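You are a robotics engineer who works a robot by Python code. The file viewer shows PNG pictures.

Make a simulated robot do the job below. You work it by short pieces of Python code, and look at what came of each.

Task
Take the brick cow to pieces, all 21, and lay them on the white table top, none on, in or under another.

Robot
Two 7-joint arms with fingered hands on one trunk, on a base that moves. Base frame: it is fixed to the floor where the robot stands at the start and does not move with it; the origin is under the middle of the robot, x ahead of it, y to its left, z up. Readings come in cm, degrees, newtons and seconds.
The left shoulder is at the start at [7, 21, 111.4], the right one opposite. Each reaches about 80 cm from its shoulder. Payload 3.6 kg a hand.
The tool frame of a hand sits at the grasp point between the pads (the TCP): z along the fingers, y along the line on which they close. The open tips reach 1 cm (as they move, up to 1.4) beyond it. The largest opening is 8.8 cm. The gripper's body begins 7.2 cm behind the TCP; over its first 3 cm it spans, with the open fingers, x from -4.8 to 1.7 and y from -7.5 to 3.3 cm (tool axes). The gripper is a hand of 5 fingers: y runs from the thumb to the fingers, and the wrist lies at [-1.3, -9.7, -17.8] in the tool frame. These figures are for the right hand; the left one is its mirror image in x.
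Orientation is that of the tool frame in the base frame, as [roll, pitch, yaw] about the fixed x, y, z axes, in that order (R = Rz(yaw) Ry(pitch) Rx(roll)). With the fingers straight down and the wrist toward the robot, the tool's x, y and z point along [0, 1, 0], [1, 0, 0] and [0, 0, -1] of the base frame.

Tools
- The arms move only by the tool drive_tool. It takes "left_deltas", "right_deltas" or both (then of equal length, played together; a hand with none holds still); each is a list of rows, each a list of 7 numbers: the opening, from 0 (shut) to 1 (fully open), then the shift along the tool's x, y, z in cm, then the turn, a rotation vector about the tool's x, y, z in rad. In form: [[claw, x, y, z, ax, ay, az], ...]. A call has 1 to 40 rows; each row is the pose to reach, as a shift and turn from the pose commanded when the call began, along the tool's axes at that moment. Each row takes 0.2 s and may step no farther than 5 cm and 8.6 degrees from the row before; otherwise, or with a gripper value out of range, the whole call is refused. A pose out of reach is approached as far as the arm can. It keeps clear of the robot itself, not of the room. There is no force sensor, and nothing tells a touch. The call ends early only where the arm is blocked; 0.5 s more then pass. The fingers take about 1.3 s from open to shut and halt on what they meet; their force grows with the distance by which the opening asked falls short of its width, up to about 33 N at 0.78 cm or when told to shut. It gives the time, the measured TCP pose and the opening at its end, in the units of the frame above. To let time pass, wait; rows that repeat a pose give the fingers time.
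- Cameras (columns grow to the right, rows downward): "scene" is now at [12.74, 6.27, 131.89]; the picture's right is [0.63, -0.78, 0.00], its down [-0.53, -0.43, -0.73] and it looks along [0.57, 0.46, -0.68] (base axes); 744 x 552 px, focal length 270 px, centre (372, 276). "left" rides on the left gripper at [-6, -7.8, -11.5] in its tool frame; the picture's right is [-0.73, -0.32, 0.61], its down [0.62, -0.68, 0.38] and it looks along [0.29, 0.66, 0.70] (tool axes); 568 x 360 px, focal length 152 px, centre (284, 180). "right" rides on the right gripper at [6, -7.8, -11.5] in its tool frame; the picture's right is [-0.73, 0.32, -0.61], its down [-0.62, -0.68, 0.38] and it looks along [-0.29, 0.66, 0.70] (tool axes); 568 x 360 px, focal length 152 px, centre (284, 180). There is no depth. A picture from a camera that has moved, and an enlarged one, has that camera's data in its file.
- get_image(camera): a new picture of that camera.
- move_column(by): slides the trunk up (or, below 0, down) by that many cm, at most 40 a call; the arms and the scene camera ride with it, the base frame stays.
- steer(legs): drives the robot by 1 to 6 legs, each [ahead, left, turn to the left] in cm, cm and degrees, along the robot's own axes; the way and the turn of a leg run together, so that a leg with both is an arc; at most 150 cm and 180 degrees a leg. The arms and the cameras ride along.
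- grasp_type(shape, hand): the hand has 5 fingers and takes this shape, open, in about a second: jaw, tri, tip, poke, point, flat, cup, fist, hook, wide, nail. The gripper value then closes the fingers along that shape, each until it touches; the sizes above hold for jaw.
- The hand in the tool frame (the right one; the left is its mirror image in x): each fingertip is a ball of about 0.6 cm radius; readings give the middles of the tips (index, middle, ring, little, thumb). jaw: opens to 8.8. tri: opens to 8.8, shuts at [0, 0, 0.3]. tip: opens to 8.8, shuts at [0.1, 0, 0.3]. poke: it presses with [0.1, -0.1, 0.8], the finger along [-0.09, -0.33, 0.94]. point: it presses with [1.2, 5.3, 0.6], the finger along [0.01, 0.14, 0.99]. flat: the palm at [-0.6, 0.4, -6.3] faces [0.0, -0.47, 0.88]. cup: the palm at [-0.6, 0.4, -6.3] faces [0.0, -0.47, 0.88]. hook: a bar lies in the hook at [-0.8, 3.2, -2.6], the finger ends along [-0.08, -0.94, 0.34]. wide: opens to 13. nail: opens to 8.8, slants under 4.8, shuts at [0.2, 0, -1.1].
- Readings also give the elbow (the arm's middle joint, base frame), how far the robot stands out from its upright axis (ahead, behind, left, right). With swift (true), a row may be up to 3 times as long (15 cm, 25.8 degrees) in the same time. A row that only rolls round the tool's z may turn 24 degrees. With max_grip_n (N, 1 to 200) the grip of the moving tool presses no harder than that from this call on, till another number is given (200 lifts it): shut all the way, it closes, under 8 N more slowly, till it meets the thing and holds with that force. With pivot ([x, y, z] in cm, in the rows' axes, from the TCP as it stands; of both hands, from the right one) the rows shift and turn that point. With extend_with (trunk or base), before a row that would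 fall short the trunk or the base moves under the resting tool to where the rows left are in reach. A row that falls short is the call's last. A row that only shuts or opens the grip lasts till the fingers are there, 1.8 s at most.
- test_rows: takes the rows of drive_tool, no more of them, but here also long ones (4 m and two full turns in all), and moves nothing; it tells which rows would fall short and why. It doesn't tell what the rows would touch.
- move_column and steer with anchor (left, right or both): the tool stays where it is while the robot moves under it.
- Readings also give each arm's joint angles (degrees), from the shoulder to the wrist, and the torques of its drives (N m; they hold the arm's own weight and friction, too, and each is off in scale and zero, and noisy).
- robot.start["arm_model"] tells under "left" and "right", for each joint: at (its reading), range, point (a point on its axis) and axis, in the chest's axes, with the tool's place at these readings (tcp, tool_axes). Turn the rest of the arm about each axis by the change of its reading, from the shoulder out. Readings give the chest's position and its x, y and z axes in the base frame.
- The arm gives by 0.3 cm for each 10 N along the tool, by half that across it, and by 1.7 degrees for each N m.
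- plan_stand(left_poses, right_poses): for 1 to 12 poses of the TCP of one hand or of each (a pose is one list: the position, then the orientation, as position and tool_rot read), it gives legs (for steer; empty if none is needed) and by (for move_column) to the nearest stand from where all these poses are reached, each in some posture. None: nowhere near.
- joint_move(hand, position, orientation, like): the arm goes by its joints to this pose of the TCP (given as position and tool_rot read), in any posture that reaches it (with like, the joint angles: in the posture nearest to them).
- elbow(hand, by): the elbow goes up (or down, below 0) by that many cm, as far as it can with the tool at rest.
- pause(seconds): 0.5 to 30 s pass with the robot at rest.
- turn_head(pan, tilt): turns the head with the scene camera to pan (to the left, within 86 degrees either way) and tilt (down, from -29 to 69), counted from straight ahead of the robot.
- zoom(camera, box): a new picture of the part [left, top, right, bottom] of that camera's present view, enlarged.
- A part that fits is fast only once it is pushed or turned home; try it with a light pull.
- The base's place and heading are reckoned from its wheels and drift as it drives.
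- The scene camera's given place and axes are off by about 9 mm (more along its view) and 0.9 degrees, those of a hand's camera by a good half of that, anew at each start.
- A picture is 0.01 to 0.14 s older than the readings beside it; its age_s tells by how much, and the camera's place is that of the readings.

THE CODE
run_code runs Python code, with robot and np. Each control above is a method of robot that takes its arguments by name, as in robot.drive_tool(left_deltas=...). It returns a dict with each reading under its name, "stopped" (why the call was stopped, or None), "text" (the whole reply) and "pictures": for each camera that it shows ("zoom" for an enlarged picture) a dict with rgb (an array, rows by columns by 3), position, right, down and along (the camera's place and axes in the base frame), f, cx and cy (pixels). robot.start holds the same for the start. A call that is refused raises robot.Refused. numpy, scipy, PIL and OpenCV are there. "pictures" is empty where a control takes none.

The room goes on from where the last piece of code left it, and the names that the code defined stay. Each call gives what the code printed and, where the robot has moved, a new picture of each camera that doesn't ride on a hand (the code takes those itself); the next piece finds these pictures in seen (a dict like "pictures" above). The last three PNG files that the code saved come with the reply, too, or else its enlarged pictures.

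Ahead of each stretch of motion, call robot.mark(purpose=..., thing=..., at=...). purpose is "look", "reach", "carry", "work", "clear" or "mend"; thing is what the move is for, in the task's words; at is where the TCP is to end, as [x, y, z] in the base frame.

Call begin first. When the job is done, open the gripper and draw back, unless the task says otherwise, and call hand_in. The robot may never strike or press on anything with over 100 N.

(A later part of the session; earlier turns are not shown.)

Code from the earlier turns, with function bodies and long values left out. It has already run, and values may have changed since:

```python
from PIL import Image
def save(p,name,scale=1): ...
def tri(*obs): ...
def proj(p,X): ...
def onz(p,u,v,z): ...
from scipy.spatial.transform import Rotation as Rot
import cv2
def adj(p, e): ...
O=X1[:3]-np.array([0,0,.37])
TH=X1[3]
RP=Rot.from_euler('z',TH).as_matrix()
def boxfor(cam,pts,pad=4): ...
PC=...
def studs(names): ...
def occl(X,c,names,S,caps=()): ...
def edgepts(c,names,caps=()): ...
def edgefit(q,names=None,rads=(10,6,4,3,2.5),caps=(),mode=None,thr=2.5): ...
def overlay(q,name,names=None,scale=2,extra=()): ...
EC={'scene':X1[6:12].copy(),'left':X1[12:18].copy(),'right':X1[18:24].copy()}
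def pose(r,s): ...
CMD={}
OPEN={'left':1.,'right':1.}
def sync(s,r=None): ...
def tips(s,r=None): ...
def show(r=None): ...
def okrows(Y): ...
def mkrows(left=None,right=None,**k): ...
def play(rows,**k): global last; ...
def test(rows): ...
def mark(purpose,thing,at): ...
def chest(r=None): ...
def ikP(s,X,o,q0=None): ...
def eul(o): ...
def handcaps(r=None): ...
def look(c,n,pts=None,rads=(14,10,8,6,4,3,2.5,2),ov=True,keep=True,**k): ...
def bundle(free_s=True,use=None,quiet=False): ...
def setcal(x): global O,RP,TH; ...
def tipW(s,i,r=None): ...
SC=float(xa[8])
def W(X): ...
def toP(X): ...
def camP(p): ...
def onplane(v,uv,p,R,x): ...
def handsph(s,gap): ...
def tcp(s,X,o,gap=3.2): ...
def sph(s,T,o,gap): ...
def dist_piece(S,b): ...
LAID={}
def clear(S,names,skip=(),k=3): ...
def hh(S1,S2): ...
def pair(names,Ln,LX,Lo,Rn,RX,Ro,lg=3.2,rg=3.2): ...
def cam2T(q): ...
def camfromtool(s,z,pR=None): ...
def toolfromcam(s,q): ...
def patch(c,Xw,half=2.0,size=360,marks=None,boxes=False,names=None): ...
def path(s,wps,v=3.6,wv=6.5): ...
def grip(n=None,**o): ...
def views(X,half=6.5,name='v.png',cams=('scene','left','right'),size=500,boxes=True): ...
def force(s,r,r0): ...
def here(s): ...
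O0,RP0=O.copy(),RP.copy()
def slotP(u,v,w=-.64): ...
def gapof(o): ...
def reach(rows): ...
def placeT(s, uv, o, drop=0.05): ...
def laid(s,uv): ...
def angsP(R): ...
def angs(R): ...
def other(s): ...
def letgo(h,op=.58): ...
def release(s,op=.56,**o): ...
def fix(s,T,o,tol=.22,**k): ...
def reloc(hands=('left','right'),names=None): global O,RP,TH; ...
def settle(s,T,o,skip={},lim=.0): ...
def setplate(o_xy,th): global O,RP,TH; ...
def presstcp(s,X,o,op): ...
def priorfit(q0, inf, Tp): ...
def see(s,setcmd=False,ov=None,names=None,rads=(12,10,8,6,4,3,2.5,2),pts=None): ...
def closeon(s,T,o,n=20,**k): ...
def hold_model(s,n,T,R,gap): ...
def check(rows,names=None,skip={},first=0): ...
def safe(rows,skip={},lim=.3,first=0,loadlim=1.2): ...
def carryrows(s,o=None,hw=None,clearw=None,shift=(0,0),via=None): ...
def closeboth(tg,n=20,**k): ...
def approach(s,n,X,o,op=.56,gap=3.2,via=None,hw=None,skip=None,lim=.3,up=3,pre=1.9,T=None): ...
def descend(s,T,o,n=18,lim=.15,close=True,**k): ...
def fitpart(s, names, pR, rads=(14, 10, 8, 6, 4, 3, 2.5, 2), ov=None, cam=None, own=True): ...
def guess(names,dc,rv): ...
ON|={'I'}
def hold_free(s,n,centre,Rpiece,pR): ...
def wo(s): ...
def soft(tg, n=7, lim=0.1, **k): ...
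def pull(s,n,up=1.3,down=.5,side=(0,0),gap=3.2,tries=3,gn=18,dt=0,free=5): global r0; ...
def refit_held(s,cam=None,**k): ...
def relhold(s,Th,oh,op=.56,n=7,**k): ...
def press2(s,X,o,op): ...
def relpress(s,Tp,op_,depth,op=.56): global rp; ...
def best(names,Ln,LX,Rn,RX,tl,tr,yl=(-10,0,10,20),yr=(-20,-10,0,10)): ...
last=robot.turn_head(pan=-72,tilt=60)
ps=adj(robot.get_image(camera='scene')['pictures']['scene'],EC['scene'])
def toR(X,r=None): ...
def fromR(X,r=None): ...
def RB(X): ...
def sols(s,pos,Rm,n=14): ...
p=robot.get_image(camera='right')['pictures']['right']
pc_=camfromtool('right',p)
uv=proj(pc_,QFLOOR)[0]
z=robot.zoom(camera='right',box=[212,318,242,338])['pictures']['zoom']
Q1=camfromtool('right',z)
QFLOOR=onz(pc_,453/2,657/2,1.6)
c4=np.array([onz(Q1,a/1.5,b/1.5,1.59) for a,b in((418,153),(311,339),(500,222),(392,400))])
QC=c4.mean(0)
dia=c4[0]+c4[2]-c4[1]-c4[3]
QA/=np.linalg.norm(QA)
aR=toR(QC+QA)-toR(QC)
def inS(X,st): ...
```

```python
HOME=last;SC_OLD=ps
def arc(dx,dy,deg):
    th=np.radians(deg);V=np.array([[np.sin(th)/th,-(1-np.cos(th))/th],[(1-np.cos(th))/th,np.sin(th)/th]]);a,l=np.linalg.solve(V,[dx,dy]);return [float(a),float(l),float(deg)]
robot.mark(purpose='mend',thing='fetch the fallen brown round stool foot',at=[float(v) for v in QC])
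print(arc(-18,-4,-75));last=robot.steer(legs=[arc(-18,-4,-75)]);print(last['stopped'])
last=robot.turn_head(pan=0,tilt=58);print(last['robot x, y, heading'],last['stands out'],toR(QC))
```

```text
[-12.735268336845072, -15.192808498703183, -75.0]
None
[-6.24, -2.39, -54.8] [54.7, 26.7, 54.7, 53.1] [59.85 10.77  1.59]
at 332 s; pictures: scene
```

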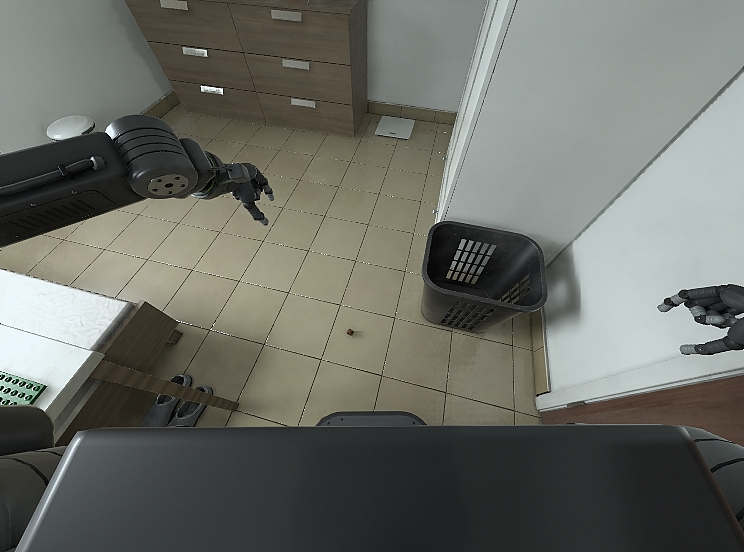

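```python
ps2=adj(robot.get_image(camera='scene')['pictures']['scene'],EC['scene'])
for n,a,b in[('far-left',(503,216),(435,224)),('far-right',(606,239),(537,243)),('near-right',(615,300),(543,305))]:
    X,e=tri((SC_OLD,*a),(ps2,*b));print(n,toR(X),e)
for h in(50,55,60): print(h,[toR(onz(ps2,*uv,h))[:2] for uv in((423,276),(435,290),(530,311),(547,296),(435,222))])
print('table corner',toR(onz(ps2,97,353,78.1)),'leg',toR(onz(ps2,235,407,0)),'wall',toR(onz(ps2,535,385,0)),toR(onz(ps2,530,315,0)))
print('Q',toR(onz(ps2,350,332,1.6)))
for s in('left','right'): print(s,toR(last[s+'_position']),toR(last[s+'_elbow']),[toR(tipW(s,i)) for i in(0,4)])
z=robot.zoom(camera='scene',box=[338,323,362,341])['pictures']['zoom'];save(z,'q2.png',1);Q2=adj(z,EC['scene'])
```

```text
far-left [ 96.55 -29.89  40.27] [0.2, 0.2]
far-right [ 90.49 -77.3   34.74] [0.37, 0.37]
near-right [ 58.09 -67.28  37.07] [0.62, 0.62]
50 [array([ 62.93, -19.  ]), array([ 57.2 , -22.51]), array([ 49.04, -52.88]), array([ 54.57, -60.53]), array([ 88.85, -26.82])]
55 [array([ 59.8 , -17.81]), array([ 54.42, -21.1 ]), array([ 46.76, -49.61]), array([ 51.95, -56.79]), array([ 84.13, -25.15])]
60 [array([ 56.67, -16.62]), array([ 51.64, -19.69]), array([ 44.48, -46.33]), array([ 49.34, -53.04]), array([ 79.41, -23.48])]
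table corner [28.   53.65 78.1 ] leg [27.03 59.29  0.  ] wall [ 34.7  -75.89   0.  ] [ 69.49 -84.89   0.  ]
Q [60.35  9.85  1.6 ]
left [50.1  19.55 95.09] [ 21.74  48.15 112.82] [array([53.18, 19.34, 94.73]), array([46.88, 19.49, 94.8 ])]
right [ 25.81 -43.88  95.12] [-10.97 -43.94 100.46] [array([ 28.89, -44.12,  94.75]), array([ 22.72, -43.49,  94.8 ])]
at 332 s; pictures: q2.png
```

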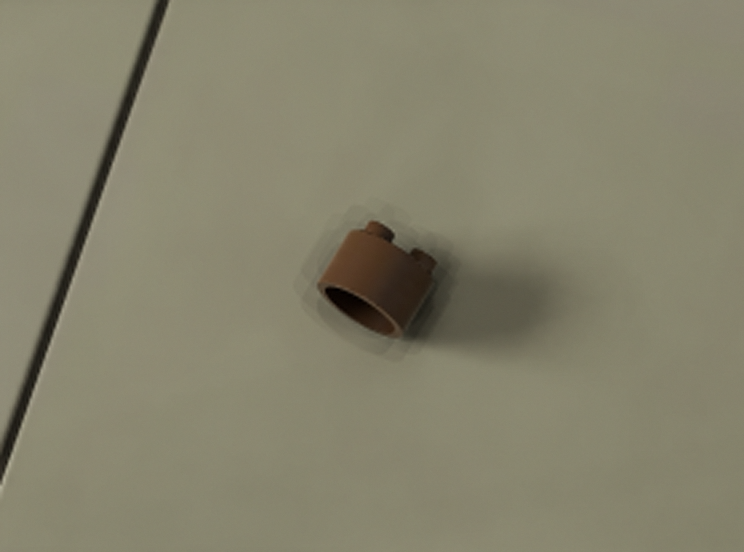

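```python
c4=np.array([onz(Q2,a,b,1.59) for a,b in((319,285),(402,335),(353,230),(437,278))]);QC=c4.mean(0);dia=c4[0]+c4[2]-c4[1]-c4[3];QA=np.array([dia[1],-dia[0],0]);QA/=np.linalg.norm(QA)
aR=toR(QC+QA)-toR(QC);ang=np.degrees(np.arctan2(aR[1],aR[0]));print(toR(QC),ang,np.linalg.norm(c4[0]-c4[1]),np.linalg.norm(c4[0]-c4[2]))
TABLE=(O.copy(),TH,RP.copy(),dict(LAID),set(ON))
# work frame on the floor: origin under the foot, v along its axis, floor at w=-0.64
TH=np.arctan2(QA[1],QA[0])-np.pi/2;RP=Rot.from_euler('z',TH).as_matrix();O=np.r_[QC[:2],.64*SC];LAID={};ON=set()
sync('left');sync('right');oL=(-15,0)
rows=mkrows(left=[((-.5,-1,80),oL,.6,3)]);reach(rows);print(ikP('left',(0,0,66),oL))
robot.mark(purpose='mend',thing='fetch the fallen brown round stool foot',at=[float(v) for v in QC]);play(rows);print(toR(last['left_position']),toR(last['left_elbow']),last['stands out'],last['left_joint angles'],last['trunk travel left (down, up)'])
```

```text
[60.16  9.67  1.59] -31.409901049947585 3.113460648506699 2.061096217464147
['every row is in reach']
(array([ 49.65,  24.34, -67.53,  55.25,  80.43, -37.23, -11.23]), np.float64(2.4355148836442615e-14), np.float64(43.770801024257786), array([ 29.7 ,  31.05, -17.84]))
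[59.76 10.77 80.32] [ 32.5   38.06 106.2 ] [65.2, 26.7, 45.1, 53.2] [80.7, 38.9, -100.3, 81.0, 92.1, -33.9, 13.3] [-64.6, 29.4]
at 334 s; pictures: scene
```

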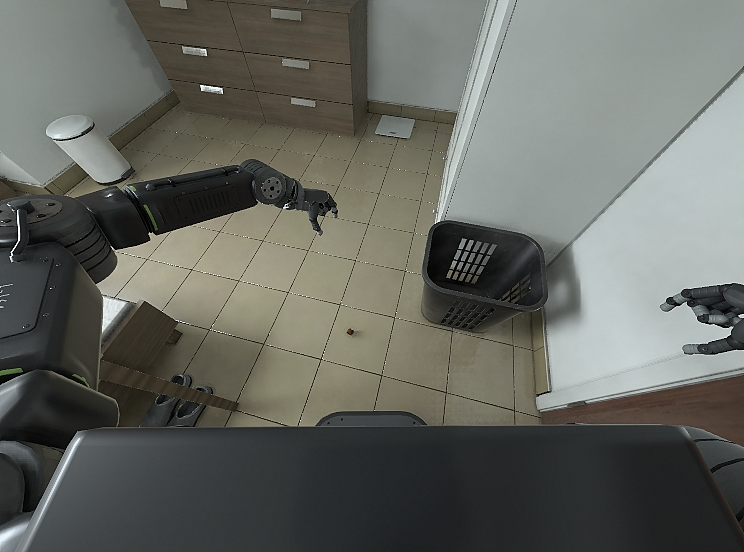

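```python
last=robot.move_column(by=-40);print(last['stopped'],last['stands out'])
if not last['stopped']:
    last=robot.move_column(by=-22);print(last['stopped'],last['stands out'])
sync('left');sync('right');print(toP(last['left_position']),angs(pose(last,'left')[1]),last['chest position'],toR(last['left_elbow']))
im,v1=patch('left',W([0,0,.96]),4,500,marks=[]);im2,v2=patch('scene',W([0,0,.96]),4,500,marks=[]);Image.fromarray(np.hstack([im,im2])).save('v.png')
```

```text
None [65.1, 26.7, 45.1, 53.2]
None [65.2, 26.7, 45.0, 53.2]
[-0.67 -0.9  17.75] [-14.9    0.31  -0.  ] [-6.25, -2.39, 48.99] [32.43 37.98 44.06]
at 343 s; pictures: scene, v.png
```

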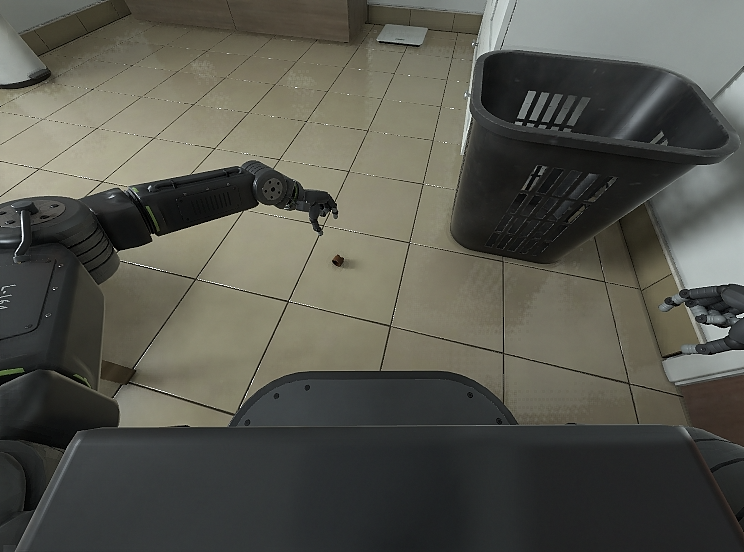

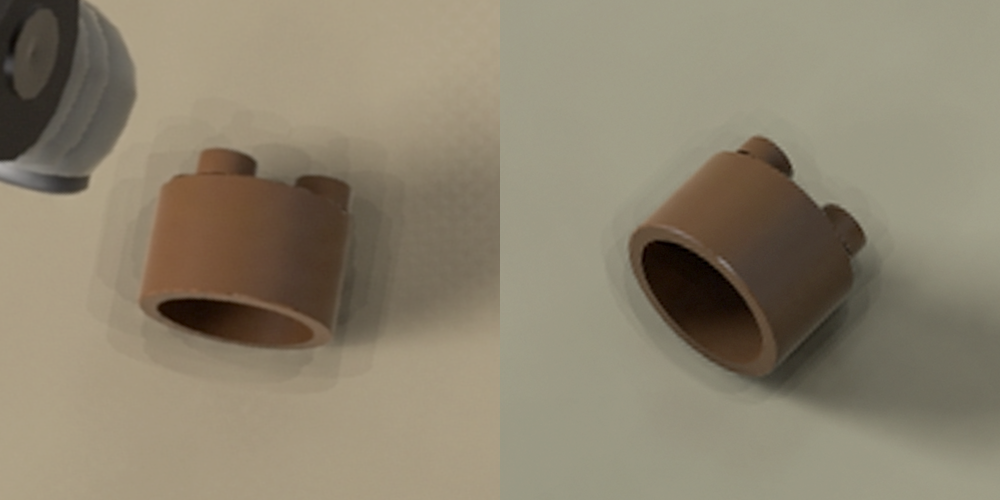

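```python
X,e=tri((v1,236,319),(v2,203,300));print('rim centre',toP(X),e)
print('left only',[toP(onz(v1,*uv,1.59)) for uv in((236,319),(139,302),(333,337),(162,180),(350,210))],'scene only',toP(onz(v2,203,300,1.59)))
cq=toP(onz(v1,236,319,1.59))+[0,.96,0];print(cq)
T=tcp('left',cq,oL)-[0,0,.1]
rows=mkrows(left=[(T+[-.3,0,3.6],oL,None,2.6)]);reach(rows);play(rows);print(toP(last['left_position']),angs(pose(last,'left')[1]),last['left_joint angles'])
im,v1=patch('left',W(cq),4,500,marks=[tipW('left',0),tipW('left',4)]);im2,v2=patch('scene',W(cq),4,500,marks=[tipW('left',0),tipW('left',4)]);Image.fromarray(np.hstack([im,im2])).save('v.png')
```

```text
rim centre [ 0.01 -1.12  0.75] [0.01, 0.01]
left only [array([ 0.02, -1.17,  0.96]), array([-1.55, -1.22,  0.96]), array([ 1.59, -1.14,  0.96]), array([-1.65,  0.87,  0.96]), array([1.44, 1.01, 0.96])] scene only [ 0.11 -1.24  0.96]
[ 0.02 -0.21  0.96]
['every row is in reach']
[-0.36 -0.25  4.87] [-14.9   -0.24  -0.19] [63.9, 28.2, -95.9, 59.5, 99.7, -26.1, -7.1]
at 345 s; pictures: scene, v.png
```

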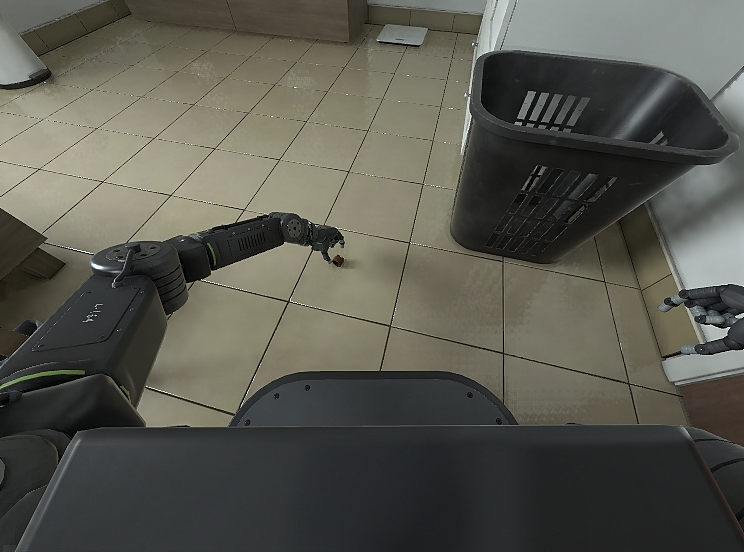

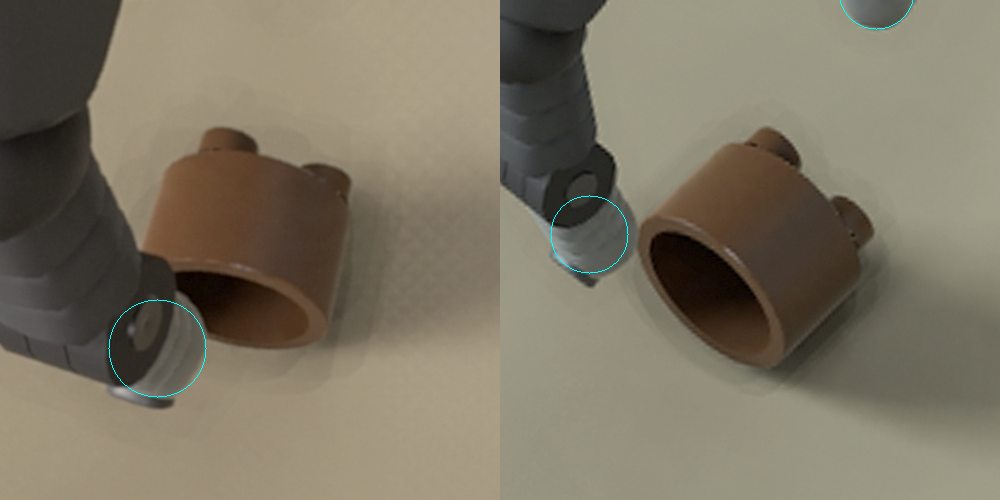

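```python
X,e=tri((v1,234,303),(v2,209,291));print(toP(X),e,toP(onz(v1,234,303,1.59)))
cq=toP(onz(v1,234,303,1.59))+[0,.96,0];cq[2]=.95;sync('left')
T=tcp('left',cq,oL)+[0,0,0];Y=mkrows(left=[(T,oL,None,.9)])['left']
play({'left':np.vstack([Y,np.r_[0,Y[-1,1:]]])},max_grip_n=6);show()
def qv(X,h=3.5): Image.fromarray(np.hstack([patch(c,X,h,600,marks=[tipW('left',0),tipW('left',4)])[0] for c in('left','scene')])).save('v.png')
qv(W(cq))
```

```text
[-0.01 -1.12  0.76] [0.02, 0.02] [ 0.02 -1.18  0.96]
t 349.1 stopped None chest z 48.93
  left [-0.09 -0.18  1.33] tilt,yaw,pit [-15.3  -0.3  -0. ] w 0.85 idx [0.12 0.59 1.02] thb [-0.09 -1.6   1.13] q [ 58.  24. -91.  51. 104. -26. -18.]
  right [64.12 -1.38 32.59] tilt,yaw,pit [15.1 26.2 -0.3] w 5.03 idx [62.71  1.4  32.23] thb [65.41 -4.24 32.28] q [ 120.  137.  -98.  133.  -86.   76. -173.]
at 349 s; pictures: scene, v.png
```

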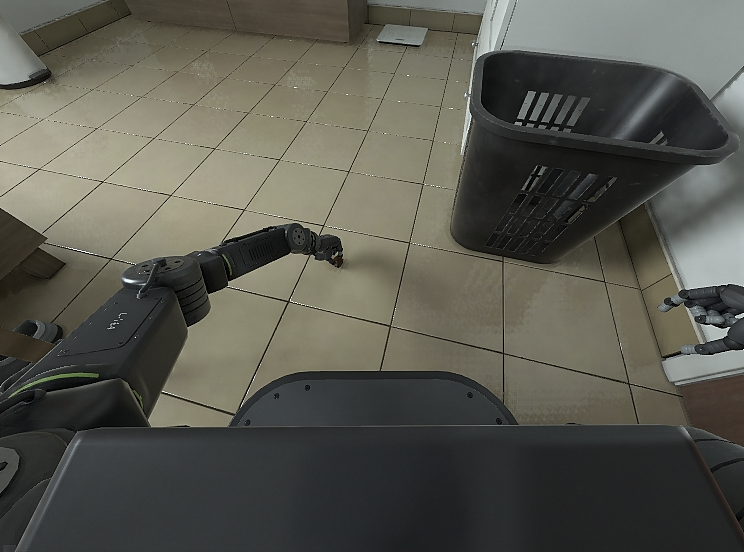

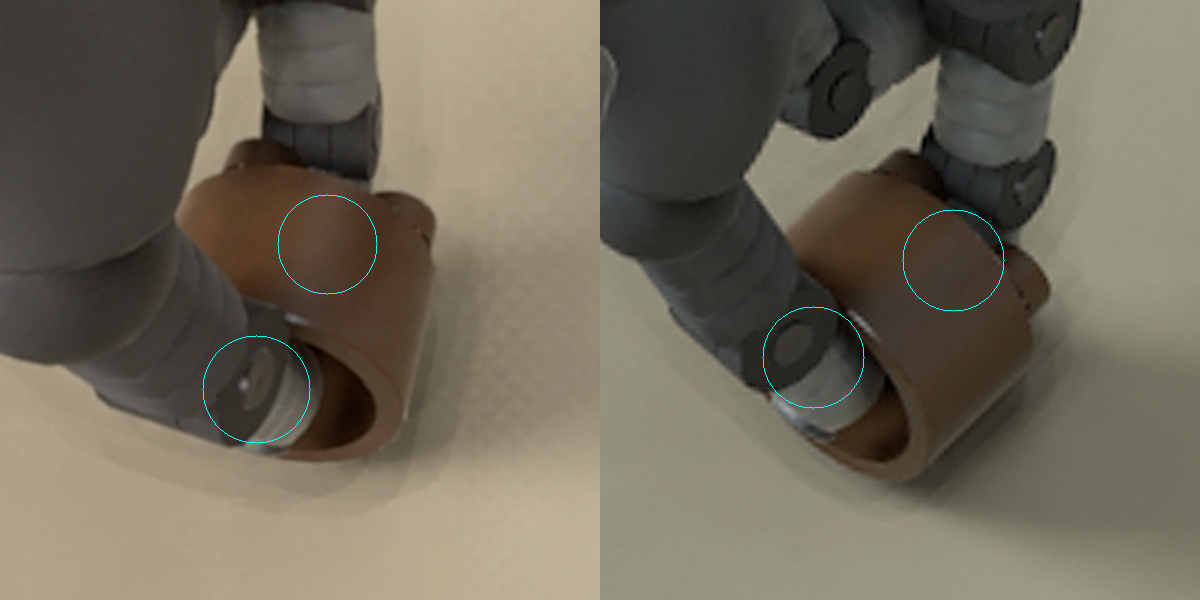

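```python
robot.mark(purpose='carry',thing='brown round stool foot, back to the table top',at=[float(v) for v in O0+SC*RP0@np.array([2.7,18.7,1.])])
h=here('left');play(mkrows(left=[(h+[0,0,2],None,None,.8),(h+[-.3,-.8,17],None,None,3)]));show();print(last['stands out'],last['left_fingertips']);qv(np.array(last['left_position']))
```

```text
t 351.3 stopped None chest z 48.92
  left [-0.53 -1.04 18.54] tilt,yaw,pit [-15.1  -0.1   0. ] w 0.85 idx [-0.32 -0.27 18.24] thb [-0.53 -2.46 18.34] q [  81.   39. -101.   82.   92.  -34.   13.]
  right [64.12 -1.38 32.6 ] tilt,yaw,pit [15.1 26.2 -0.3] w 5.03 idx [62.71  1.4  32.24] thb [65.41 -4.24 32.29] q [ 120.  137.  -98.  133.  -86.   76. -172.]
[64.9, 26.7, 45.3, 53.2] [[-0.12, 0.77, 0.35], [0.73, -0.18, -5.0], [2.11, -0.55, -5.43], [3.08, -0.56, -5.87], [0.05, -1.41, 0.2]]
at 351 s; pictures: scene, v.png
```

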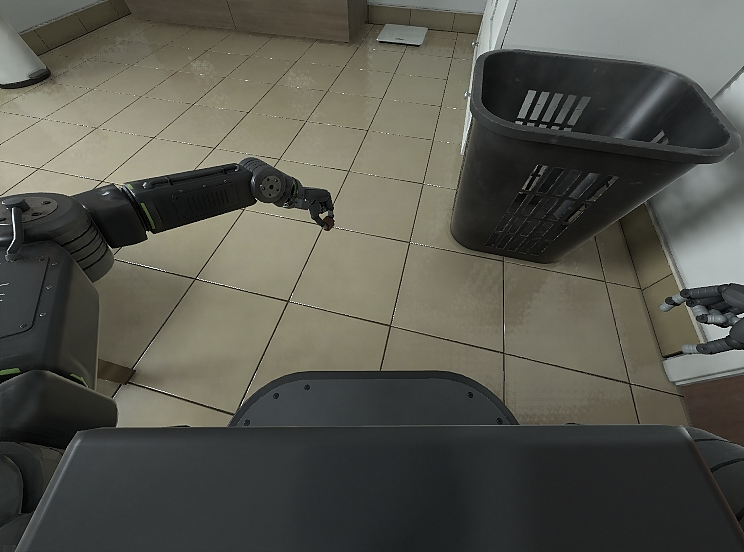

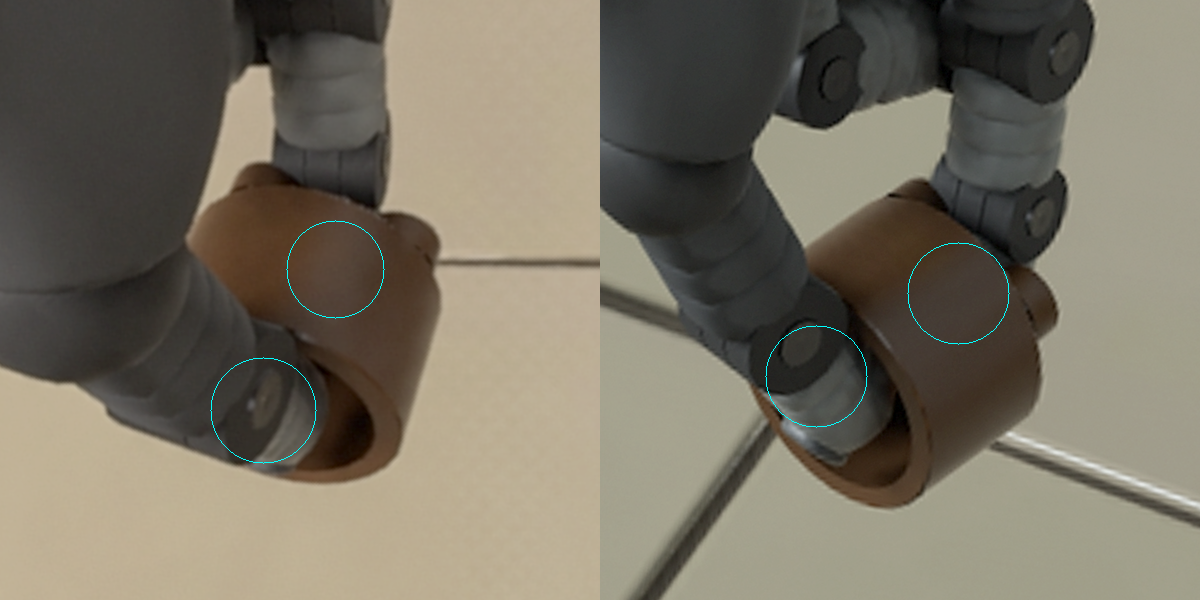

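```python
import inspect
O,TH,RP,LAID,ON = TABLE[0].copy(),TABLE[1],TABLE[2].copy(),TABLE[3],TABLE[4]
tgt=W(slotP(2.7,18.7))+[0,0,1.96]
robot.mark(purpose='carry',thing='brown round brick of the cow',at=[round(float(v),1) for v in tgt])
last=robot.move_column(by=40);print(last['stopped'],last['left_grip_width'],last['left_position'],last['stands out'])
if not last['stopped'] and last['left_grip_width']>0.6:
    last=robot.move_column(by=33);print(last['stopped'],last['left_grip_width'],last['left_position'],last['stands out'])
    last=robot.turn_head(pan=30,tilt=48)
sync('left');sync('right');print(last['text'])
```

```text
None 0.74 [36.74, -44.93, 58.74] [65.0, 26.7, 45.3, 53.1]
None 0.58 [36.76, -45.02, 91.85] [65.0, 26.7, 45.2, 53.2]
clock: 362.8
left_position: [36.76, -45.02, 91.88]
left_tool_rot: [180.0, 15.1, 3.6]
left_grip_width: 0.64
left_shape: tip
left_fingertips: [[-0.12, 0.77, 0.35], [0.73, -0.18, -5.0], [2.09, -0.46, -5.48], [3.08, -0.56, -5.87], [-0.02, -1.44, 0.35]]
left_joint angles: [81.1, 39.2, -100.6, 81.7, 92.5, -33.7, 13.2]
left_joint torques: [13.18, 0.51, 5.89, 0.46, 0.05, 0.53, -0.01]
left_elbow: [43.27, -6.65, 117.69]
right_position: [-27.26, -48.8, 106.11]
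right_tool_rot: [-179.7, -15.1, 29.9]
right_grip_width: 5.03
right_shape: tip
right_fingertips: [[-0.05, 3.1, 0.35], [-0.72, -0.27, -4.01], [-2.12, -0.59, -4.72], [-3.12, -0.57, -5.14], [0.02, -3.11, 0.35]]
right_joint angles: [119.9, 136.9, -97.8, 133.2, -85.6, 76.4, -172.6]
right_joint torques: [-3.47, -4.39, 3.62, 1.36, 0.3, -0.44, 0.0]
right_elbow: [-48.48, -18.45, 111.64]
trunk travel left (down, up): [-75.6, 18.4]
robot x, y, heading: [-6.24, -2.39, -54.8]
stands out: [65.0, 26.7, 45.2, 53.2]
chest position: [-6.39, -2.47, 122.03]
chest axes: [[0.5716, -0.8205, -0.0016], [0.8205, 0.5716, 0.0007], [0.0004, -0.0017, 1.0]]
head pan, tilt: [30.0, 48.1]
at 363 s; pictures: scene
```

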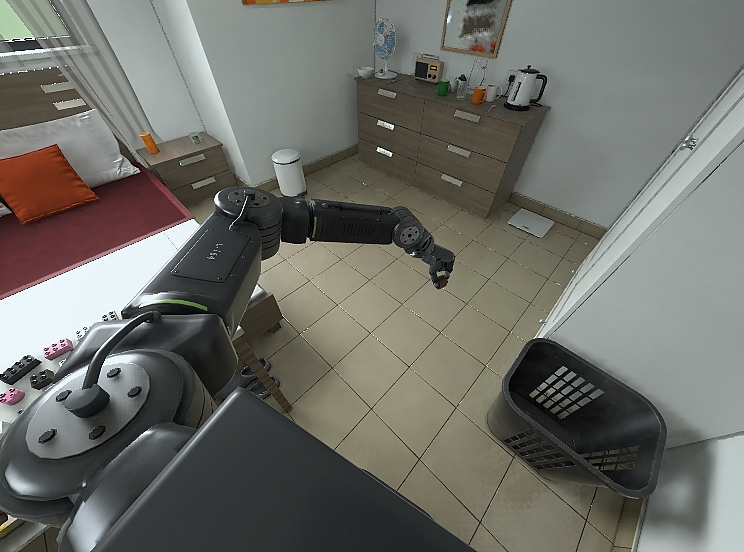

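```python
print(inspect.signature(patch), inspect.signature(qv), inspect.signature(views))
p,R=pose(last,'left')
from PIL import Image
ims=[]
for cam in ('scene','left'):
    pic=robot.get_image(camera=cam)['pictures'][cam]
    d=p-np.array(pic['position']);z=d@pic['along'];u=pic['cx']+pic['f']*(d@pic['right'])/z;v=pic['cy']+pic['f']*(d@pic['down'])/z
    h=pic['f']*5/z
    zz=robot.zoom(camera=cam,box=[int(u-h),int(v-h),int(u+h),int(v+h)])['pictures']['zoom']
    ims.append(Image.fromarray(np.asarray(zz['rgb']).astype('uint8')).resize((640,640),Image.LANCZOS))
im=Image.new('RGB',(1280,640));im.paste(ims[0],(0,0));im.paste(ims[1],(640,0));im.save('grip.png')
```

```text
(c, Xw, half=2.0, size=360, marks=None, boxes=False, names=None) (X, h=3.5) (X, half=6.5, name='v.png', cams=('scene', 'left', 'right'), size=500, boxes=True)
at 363 s; pictures: grip.png
```

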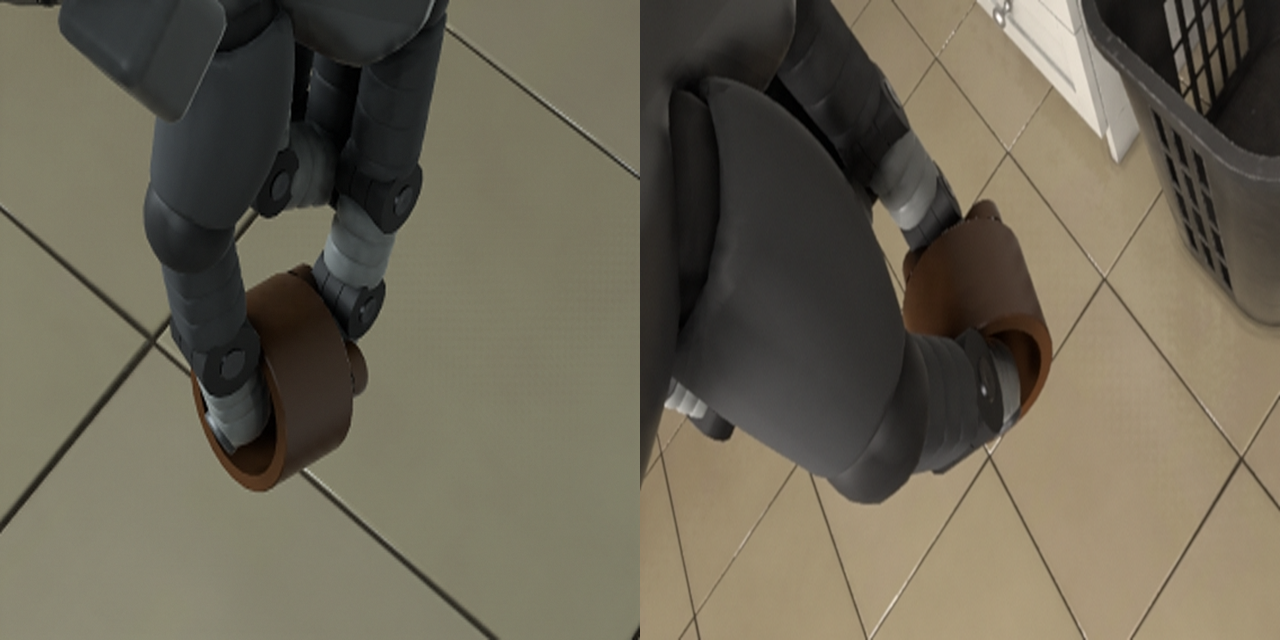

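```python
h=np.radians(21.1);goal=np.array([9.34,7.84,0])-1.5*np.array([np.cos(h),np.sin(h),0])
d=toR(goal);leg=arc(d[0],d[1],21.1-last['robot x, y, heading'][2]);print(d,leg)
robot.mark(purpose='carry',thing='brown round brick of the cow',at=[round(float(v),1) for v in tgt])
last=robot.steer(legs=[leg]);print(last['stopped'],last['robot x, y, heading'],last['left_grip_width'])
last=robot.turn_head(pan=3,tilt=52)
sync('left');sync('right');show();print(last['left_fingertips'])
```

```text
[ 0.26 17.17  0.  ] [11.592140254379299, 14.41563128945929, 75.9]
None [8.12, 7.51, 20.4] 0.64
t 368.2 stopped None chest z 122.01
  left [-1.06 13.12 13.26] tilt,yaw,pit [-15.1 -32.    0.1] w 0.64 idx [-0.48 13.67 12.96] thb [-1.74 11.84 12.93] q [  81.   39. -101.   82.   92.  -34.   13.]
  right [ 53.35 -21.33  27.49] tilt,yaw,pit [15.1 -5.6 -0.3] w 5.03 idx [ 53.61 -18.23  27.12] thb [ 52.93 -24.44  27.17] q [ 120.  137.  -98.  133.  -86.   76. -172.]
[[-0.12, 0.77, 0.35], [0.73, -0.18, -5.0], [2.09, -0.46, -5.48], [3.08, -0.56, -5.87], [-0.02, -1.44, 0.35]]
at 368 s; pictures: scene
```

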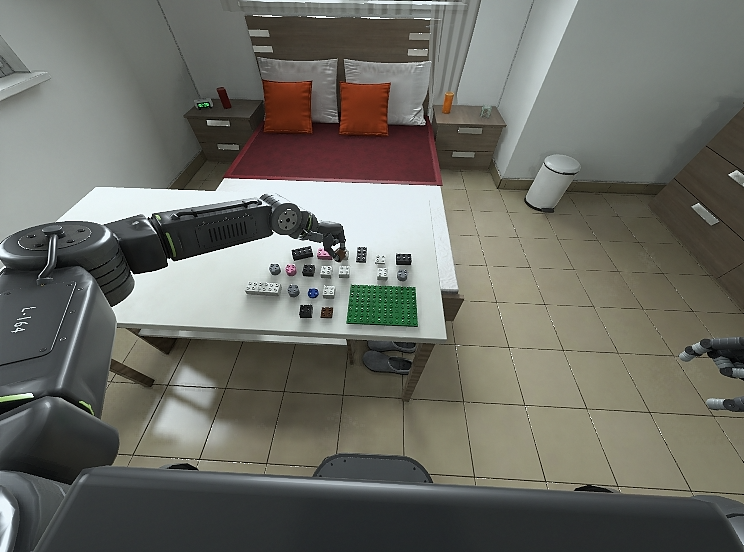

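```python
print({n:((b['lo']+b['hi'])/2).round(1).tolist() for n,b in LAID.items()})
print(PC['Q'],PC['U'])
z=robot.zoom(camera='scene',box=[230,225,450,345])['pictures']['zoom']
Image.fromarray(np.asarray(z['rgb']).astype('uint8')).resize((1320,720),Image.LANCZOS).save('t.png');print(np.asarray(z['rgb']).shape)
ZS=z
```

```text
{'A': [2.3, 25.0, -0.1], 'B': [-3.2, 24.5, 0.5], 'C': [-9.5, 24.6, 0.5], 'F': [-17.4, 24.6, 0.5], 'E': [-2.3, 17.0, 0.5], 'D': [8.8, 23.4, -0.1], 'G': [16.0, 23.4, 0.5], 'J': [-5.8, 9.5, 0.5], 'I': [9.2, 16.9, 0.5], 'H': [-25.3, 9.7, 0.5], 'L': [-7.8, 17.1, 0.5], 'O': [-13.3, 17.1, 0.5], 'R': [-11.3, 9.6, -0.1], 'S': [-16.6, 9.6, 0.5], 'T': [15.2, 16.9, 0.5], 'P': [-5.9, 3.0, -0.1], 'K': [-18.8, 17.1, 0.5], 'M': [-11.4, 3.1, 0.5], 'N': [-24.3, 17.2, 0.5]}
{'lo': array([8. , 1.6, 0. ]), 'hi': array([11.2 ,  4.8 ,  1.92]), 'rnd': True} {'lo': array([ 0.  ,  0.  , -0.64]), 'hi': array([19.2, 12.8,  0. ]), 'rnd': False}
(552, 744, 3)
at 368 s; pictures: t.png
```

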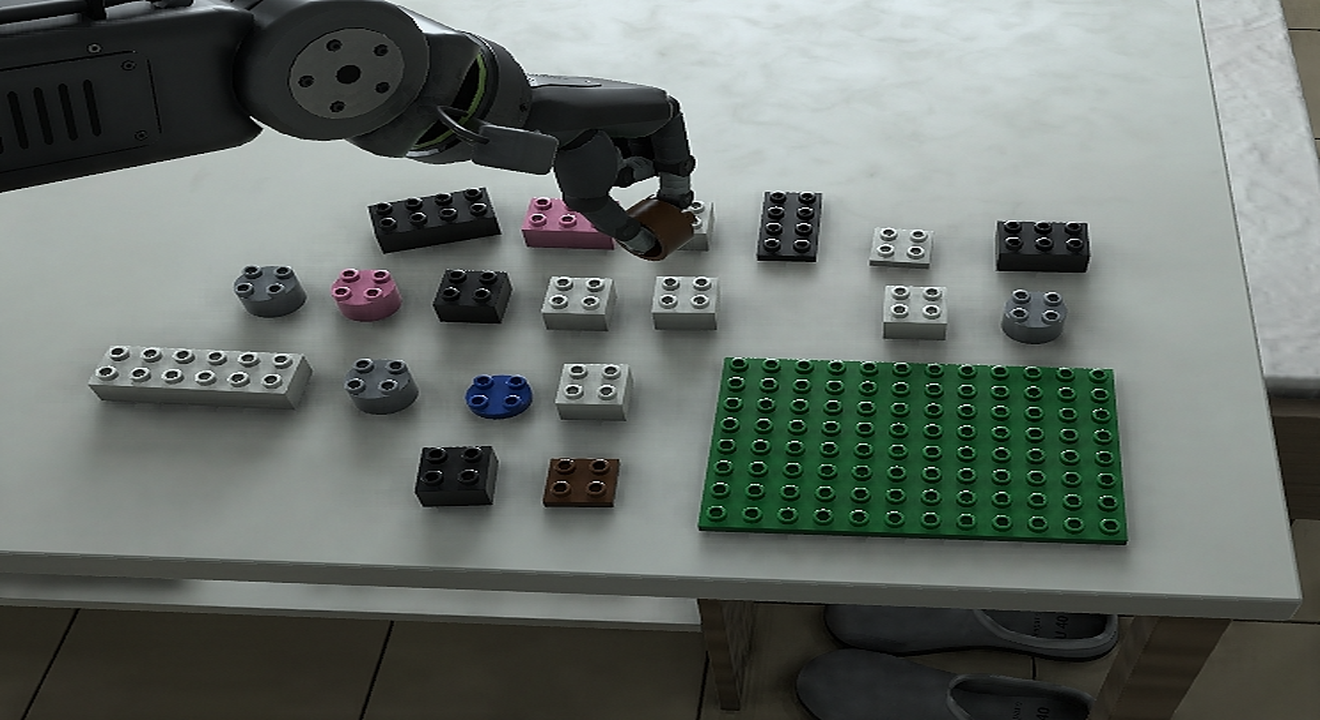

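```python
q=adj(ZS,EC['scene'])
cs=[(699,525),(1127,540),(1113,369),(725,358)]
X=np.array([onz(q,a*744/1320,b*552/720,O[2]) for a,b in cs]);print(toP(X).round(2))
try:
    pn,Rn=fitpart('scene',['U'],(O,RP),ov='u.png')
except Exception as e: print(e)
p,R=pose(last,'left');C=p+R@np.array([0,-.4,.4])
ims=[];VV={}
for c in('scene','left'):
    im,v=patch(c,C,3.2,640,marks=[tipW('left',i) for i in(0,4)]);ims.append(im);VV[c]=v
Image.fromarray(np.hstack(ims)).save('q.png')
pl=robot.get_image(camera='left')['pictures']['left'];save(pl,'l.png',2)
```

```text
[[ 0.89  0.42  0.  ]
 [19.97  0.03  0.  ]
 [20.24 12.77  0.  ]
 [ 1.08 13.04  0.  ]]
scene ['U'] centre [ 10.85  12.39 -10.02] rot [27.62 -0.43 -1.06] 270 / 333
at 368 s; pictures: u.png, q.png, l.png
```

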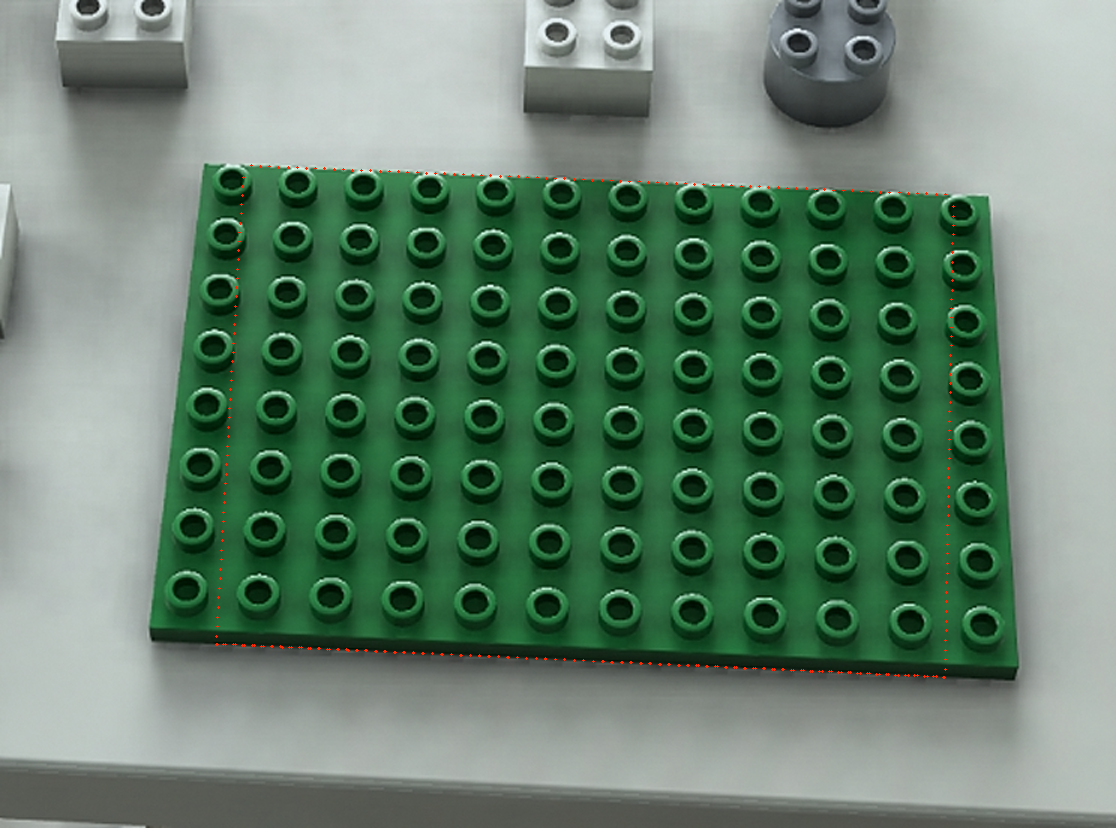

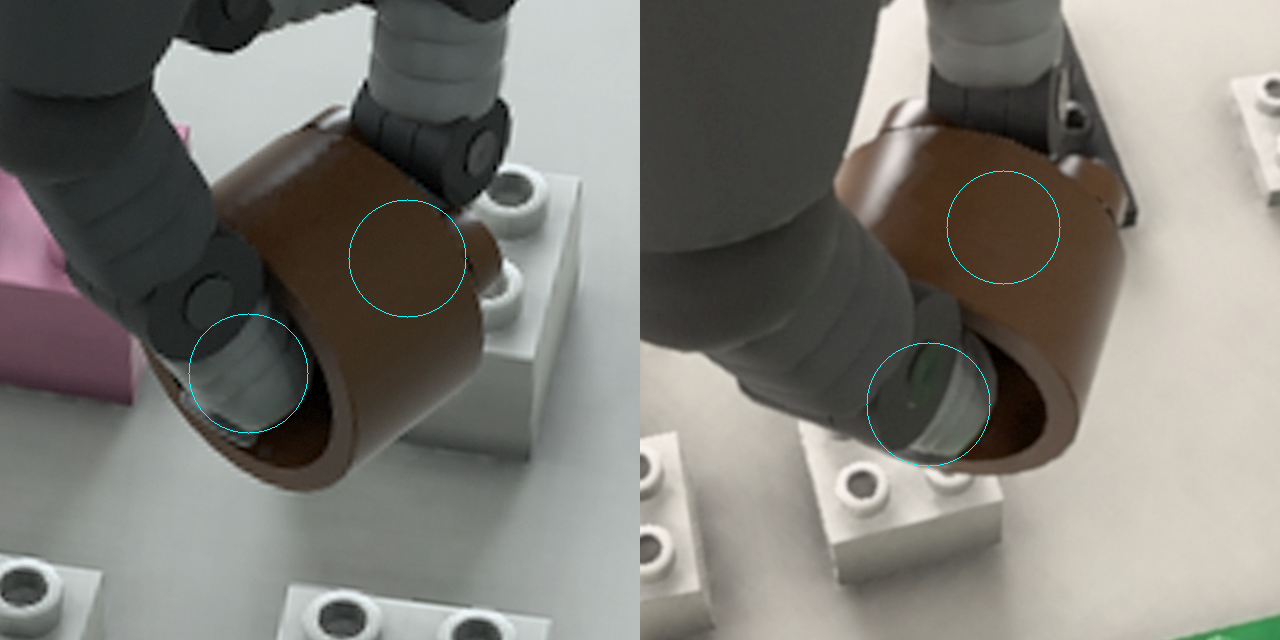

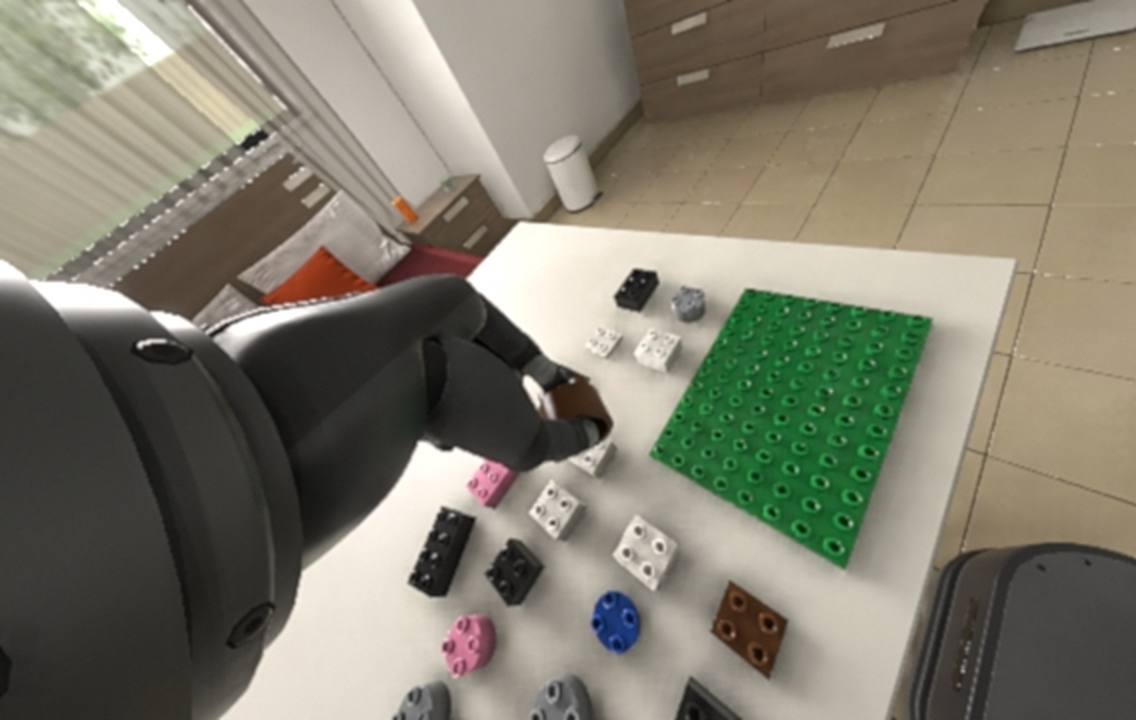

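```python
from scipy.optimize import least_squares
ql=camfromtool('left',pl)
cl=[(848,560),(932,318),(748,289),(651,454)]
print(toP(np.array([onz(ql,a/2,b/2,O[2]) for a,b in cl])).round(2))
for (a,b),(c,d) in zip(cs,cl):
    x,e=tri((q,a*744/1320,b*552/720),(ql,c/2,d/2));print(toP(x).round(2),e)
obs=[('scene',0,[(145,350),(175,405),(215,450),(260,482),(300,492),(335,482),(355,450),(356,410),(335,350),(300,305)]),
('scene',1,[(330,135),(370,150),(420,190),(460,240),(480,290),(483,340),(475,368)]),
('left',0,[(x-640,y) for x,y in[(965,325),(1010,342),(1050,372),(1078,410),(1078,440),(1050,465),(1000,474),(960,470)]]),
('left',1,[(x-640,y) for x,y in[(850,155),(890,133),(940,125),(1000,137),(1060,165),(1110,215),(1126,260)]])]
p,R=pose(last,'left');t=np.linspace(0,2*np.pi,720)
def rims(x):
    Rq=R@Rot.from_rotvec([x[3],0,x[4]]).as_matrix();c=p+R@x[:3]
    return [c+(np.c_[1.585*np.cos(t),np.full_like(t,s*.955),1.585*np.sin(t)])@Rq.T for s in(-1,1)],c,Rq[:,1]
def res(x):
    rr,_,_=rims(x);o=[]
    for c,k,pts in obs:
        uv=proj(VV[c],rr[k])+(x[5:7] if c=='scene' else 0)
        for a in pts:o.append(np.linalg.norm(uv-a,axis=1).min())
    return np.r_[o,x[5:7]/8]
s=least_squares(res,[0,-.4,.4,0,0,0,0],diff_step=None,x_scale=[.1,.1,.1,.05,.05,5,5]);print(s.x.round(3),np.abs(s.fun).mean())
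rr,c,ax=rims(s.x);print('centre',toP(c),'axis',ax@RP,'lowest below TCP',p[2]-np.vstack(rr)[:,2].min(),[ (p[2]-r[:,2].min()).round(2) for r in rr]);QX=s.x
ims=[]
for cam in('scene','left'):
    im=VV[cam]['rgb'].copy()
    for r in rr:
        for a,b in (proj(VV[cam],r)+(s.x[5:7] if cam=='scene' else 0))[::8]: cv2.circle(im,(int(a),int(b)),1,(0,255,0),-1)
    ims.append(im)
Image.fromarray(np.hstack(ims)).save('q.png')
```

```text
[[ 1.43  0.44  0.  ]
 [20.08  0.12  0.  ]
 [20.24 12.54  0.  ]
 [ 1.3  12.99  0.  ]]
[1.15 0.4  0.26] [0.25, 0.25]
[20.02  0.09 -0.  ] [0.06, 0.06]
[20.17 12.57  0.16] [0.08, 0.08]
[ 1.17 12.83  0.36] [0.07, 0.07]
[ 0.06 -0.44  0.18 -0.01 -0.02 -5.15  5.04] 2.554953201281674
centre [-1.31 12.75 13.08] axis [0.51 0.86 0.  ] lowest below TCP 1.7750264714582045 [np.float64(1.78), np.float64(1.77)]
at 368 s; pictures: q.png
```

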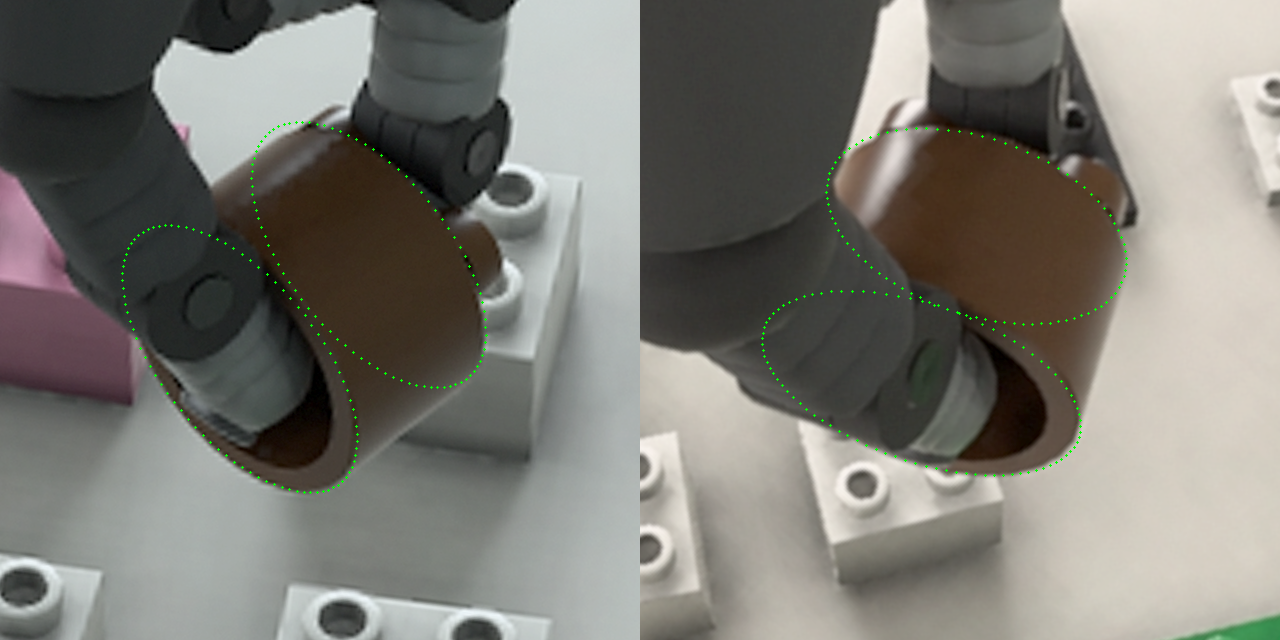

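```python
On=W([1.05,.42,0]);TH=TH+np.radians(-1.2);RP=Rot.from_euler('z',TH).as_matrix();O=np.r_[On[:2],O[2]]
for n in('E','I','A'):
    print(n,((LAID[n]['lo']+LAID[n]['hi'])/2).round(1))
print('seen E',toP(onz(q,686*744/1320,292*552/720,O[2]+1.28)).round(1),'I',toP(onz(q,915*744/1320,301*552/720,O[2]+1.28)).round(1),'A near edge',toP(onz(q,786*744/1320,256*552/720,O[2])).round(1))
sync('left');print(OPEN,here('left'),angs(CMD['left'][1]))
T=np.array([3.45,17.6,1.25])
rows=mkrows(left=[(T+[0,0,4.0],(-15,0),None,2.5),(T+[0,0,1.0],(-15,0),None,1.2),(T,(-15,0),None,.35)])
print(len(rows['left']),rows['left'][:,0])
ok=reach(rows);print(check(rows))
```

```text
E [-2.3 17.   0.5]
I [ 9.2 16.9  0.5]
A [ 2.3 25.  -0.1]
seen E [-2.6 17.2  1.3] I [ 9.  17.   1.3] A near edge [ 2.1 21.9  0. ]
{'left': 0.0, 'right': 0.57} [-2.38 12.66 13.26] [-15.1  -30.78   0.1 ]
12 [0. 0. 0. 0. 0. 0. 0. 0. 0. 0. 0. 0.]
['every row is in reach']
12 rows {'left': ((0.88, 'table', 0), 13.3), 'hh': ((52.08, 84, 0), 6.0)}
{'left': ((0.88, 'table', 0), 13.3), 'hh': ((52.08, 84, 0), 6.0)}
at 368 s; pictures: scene
```

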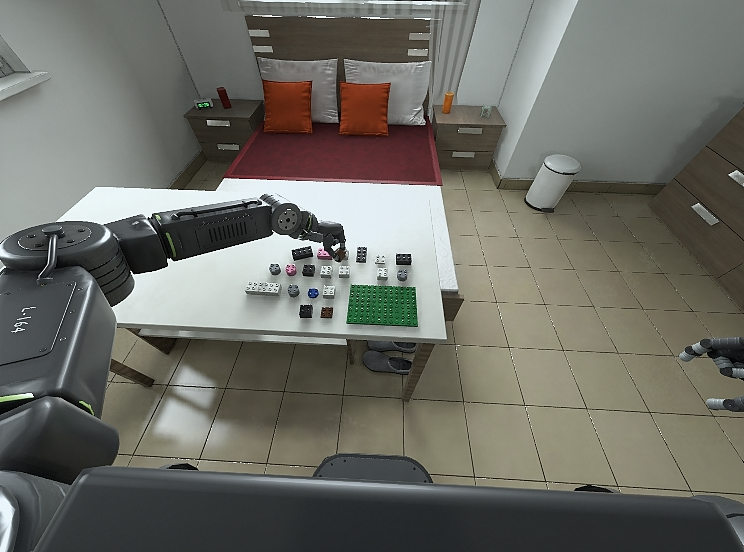

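```python
T=np.array([3.3,17.7,1.3])
rows=mkrows(left=[(T+[0,0,4.0],(-15,0),None,2.2),(T+[0,0,1.0],(-15,0),None,1.0),(T,(-15,0),None,.3)])
mark('carry','brown round brick of the cow',T)
play(rows);show()
p,R=pose(last,'left');rr,c,ax=rims(QX)
ims=[];VV={}
for cam in('scene','left'):
    im,v=patch(cam,c,4.5,640,marks=[]);VV[cam]=v
    for r in rr:
        for a,b in proj(v,r)[::12]: cv2.circle(im,(int(a),int(b)),1,(0,255,0),-1)
    ims.append(im)
Image.fromarray(np.hstack(ims)).save('q.png')
print('lowest w',toP(np.vstack(rr))[:,2].min())
pl=robot.get_image(camera='left')['pictures']['left'];save(pl,'l.png',2)
```

```text
t 371.7 stopped None chest z 122.07
  left [ 3.15 17.54  1.35] tilt,yaw,pit [-15.2   0.2   0.3] w 0.68 idx [ 3.35 18.31  1.04] thb [ 3.35 16.2   0.99] q [  69.   18. -103.   60.   47.  -31.   75.]
  right [ 52.71 -20.7   27.65] tilt,yaw,pit [15.1 -4.4 -0.3] w 5.03 idx [ 52.91 -17.58  27.28] thb [ 52.36 -23.81  27.33] q [ 120.  137.  -98.  133.  -86.   76. -173.]
lowest w -0.4445134301515255
at 372 s; pictures: scene, q.png, l.png
```

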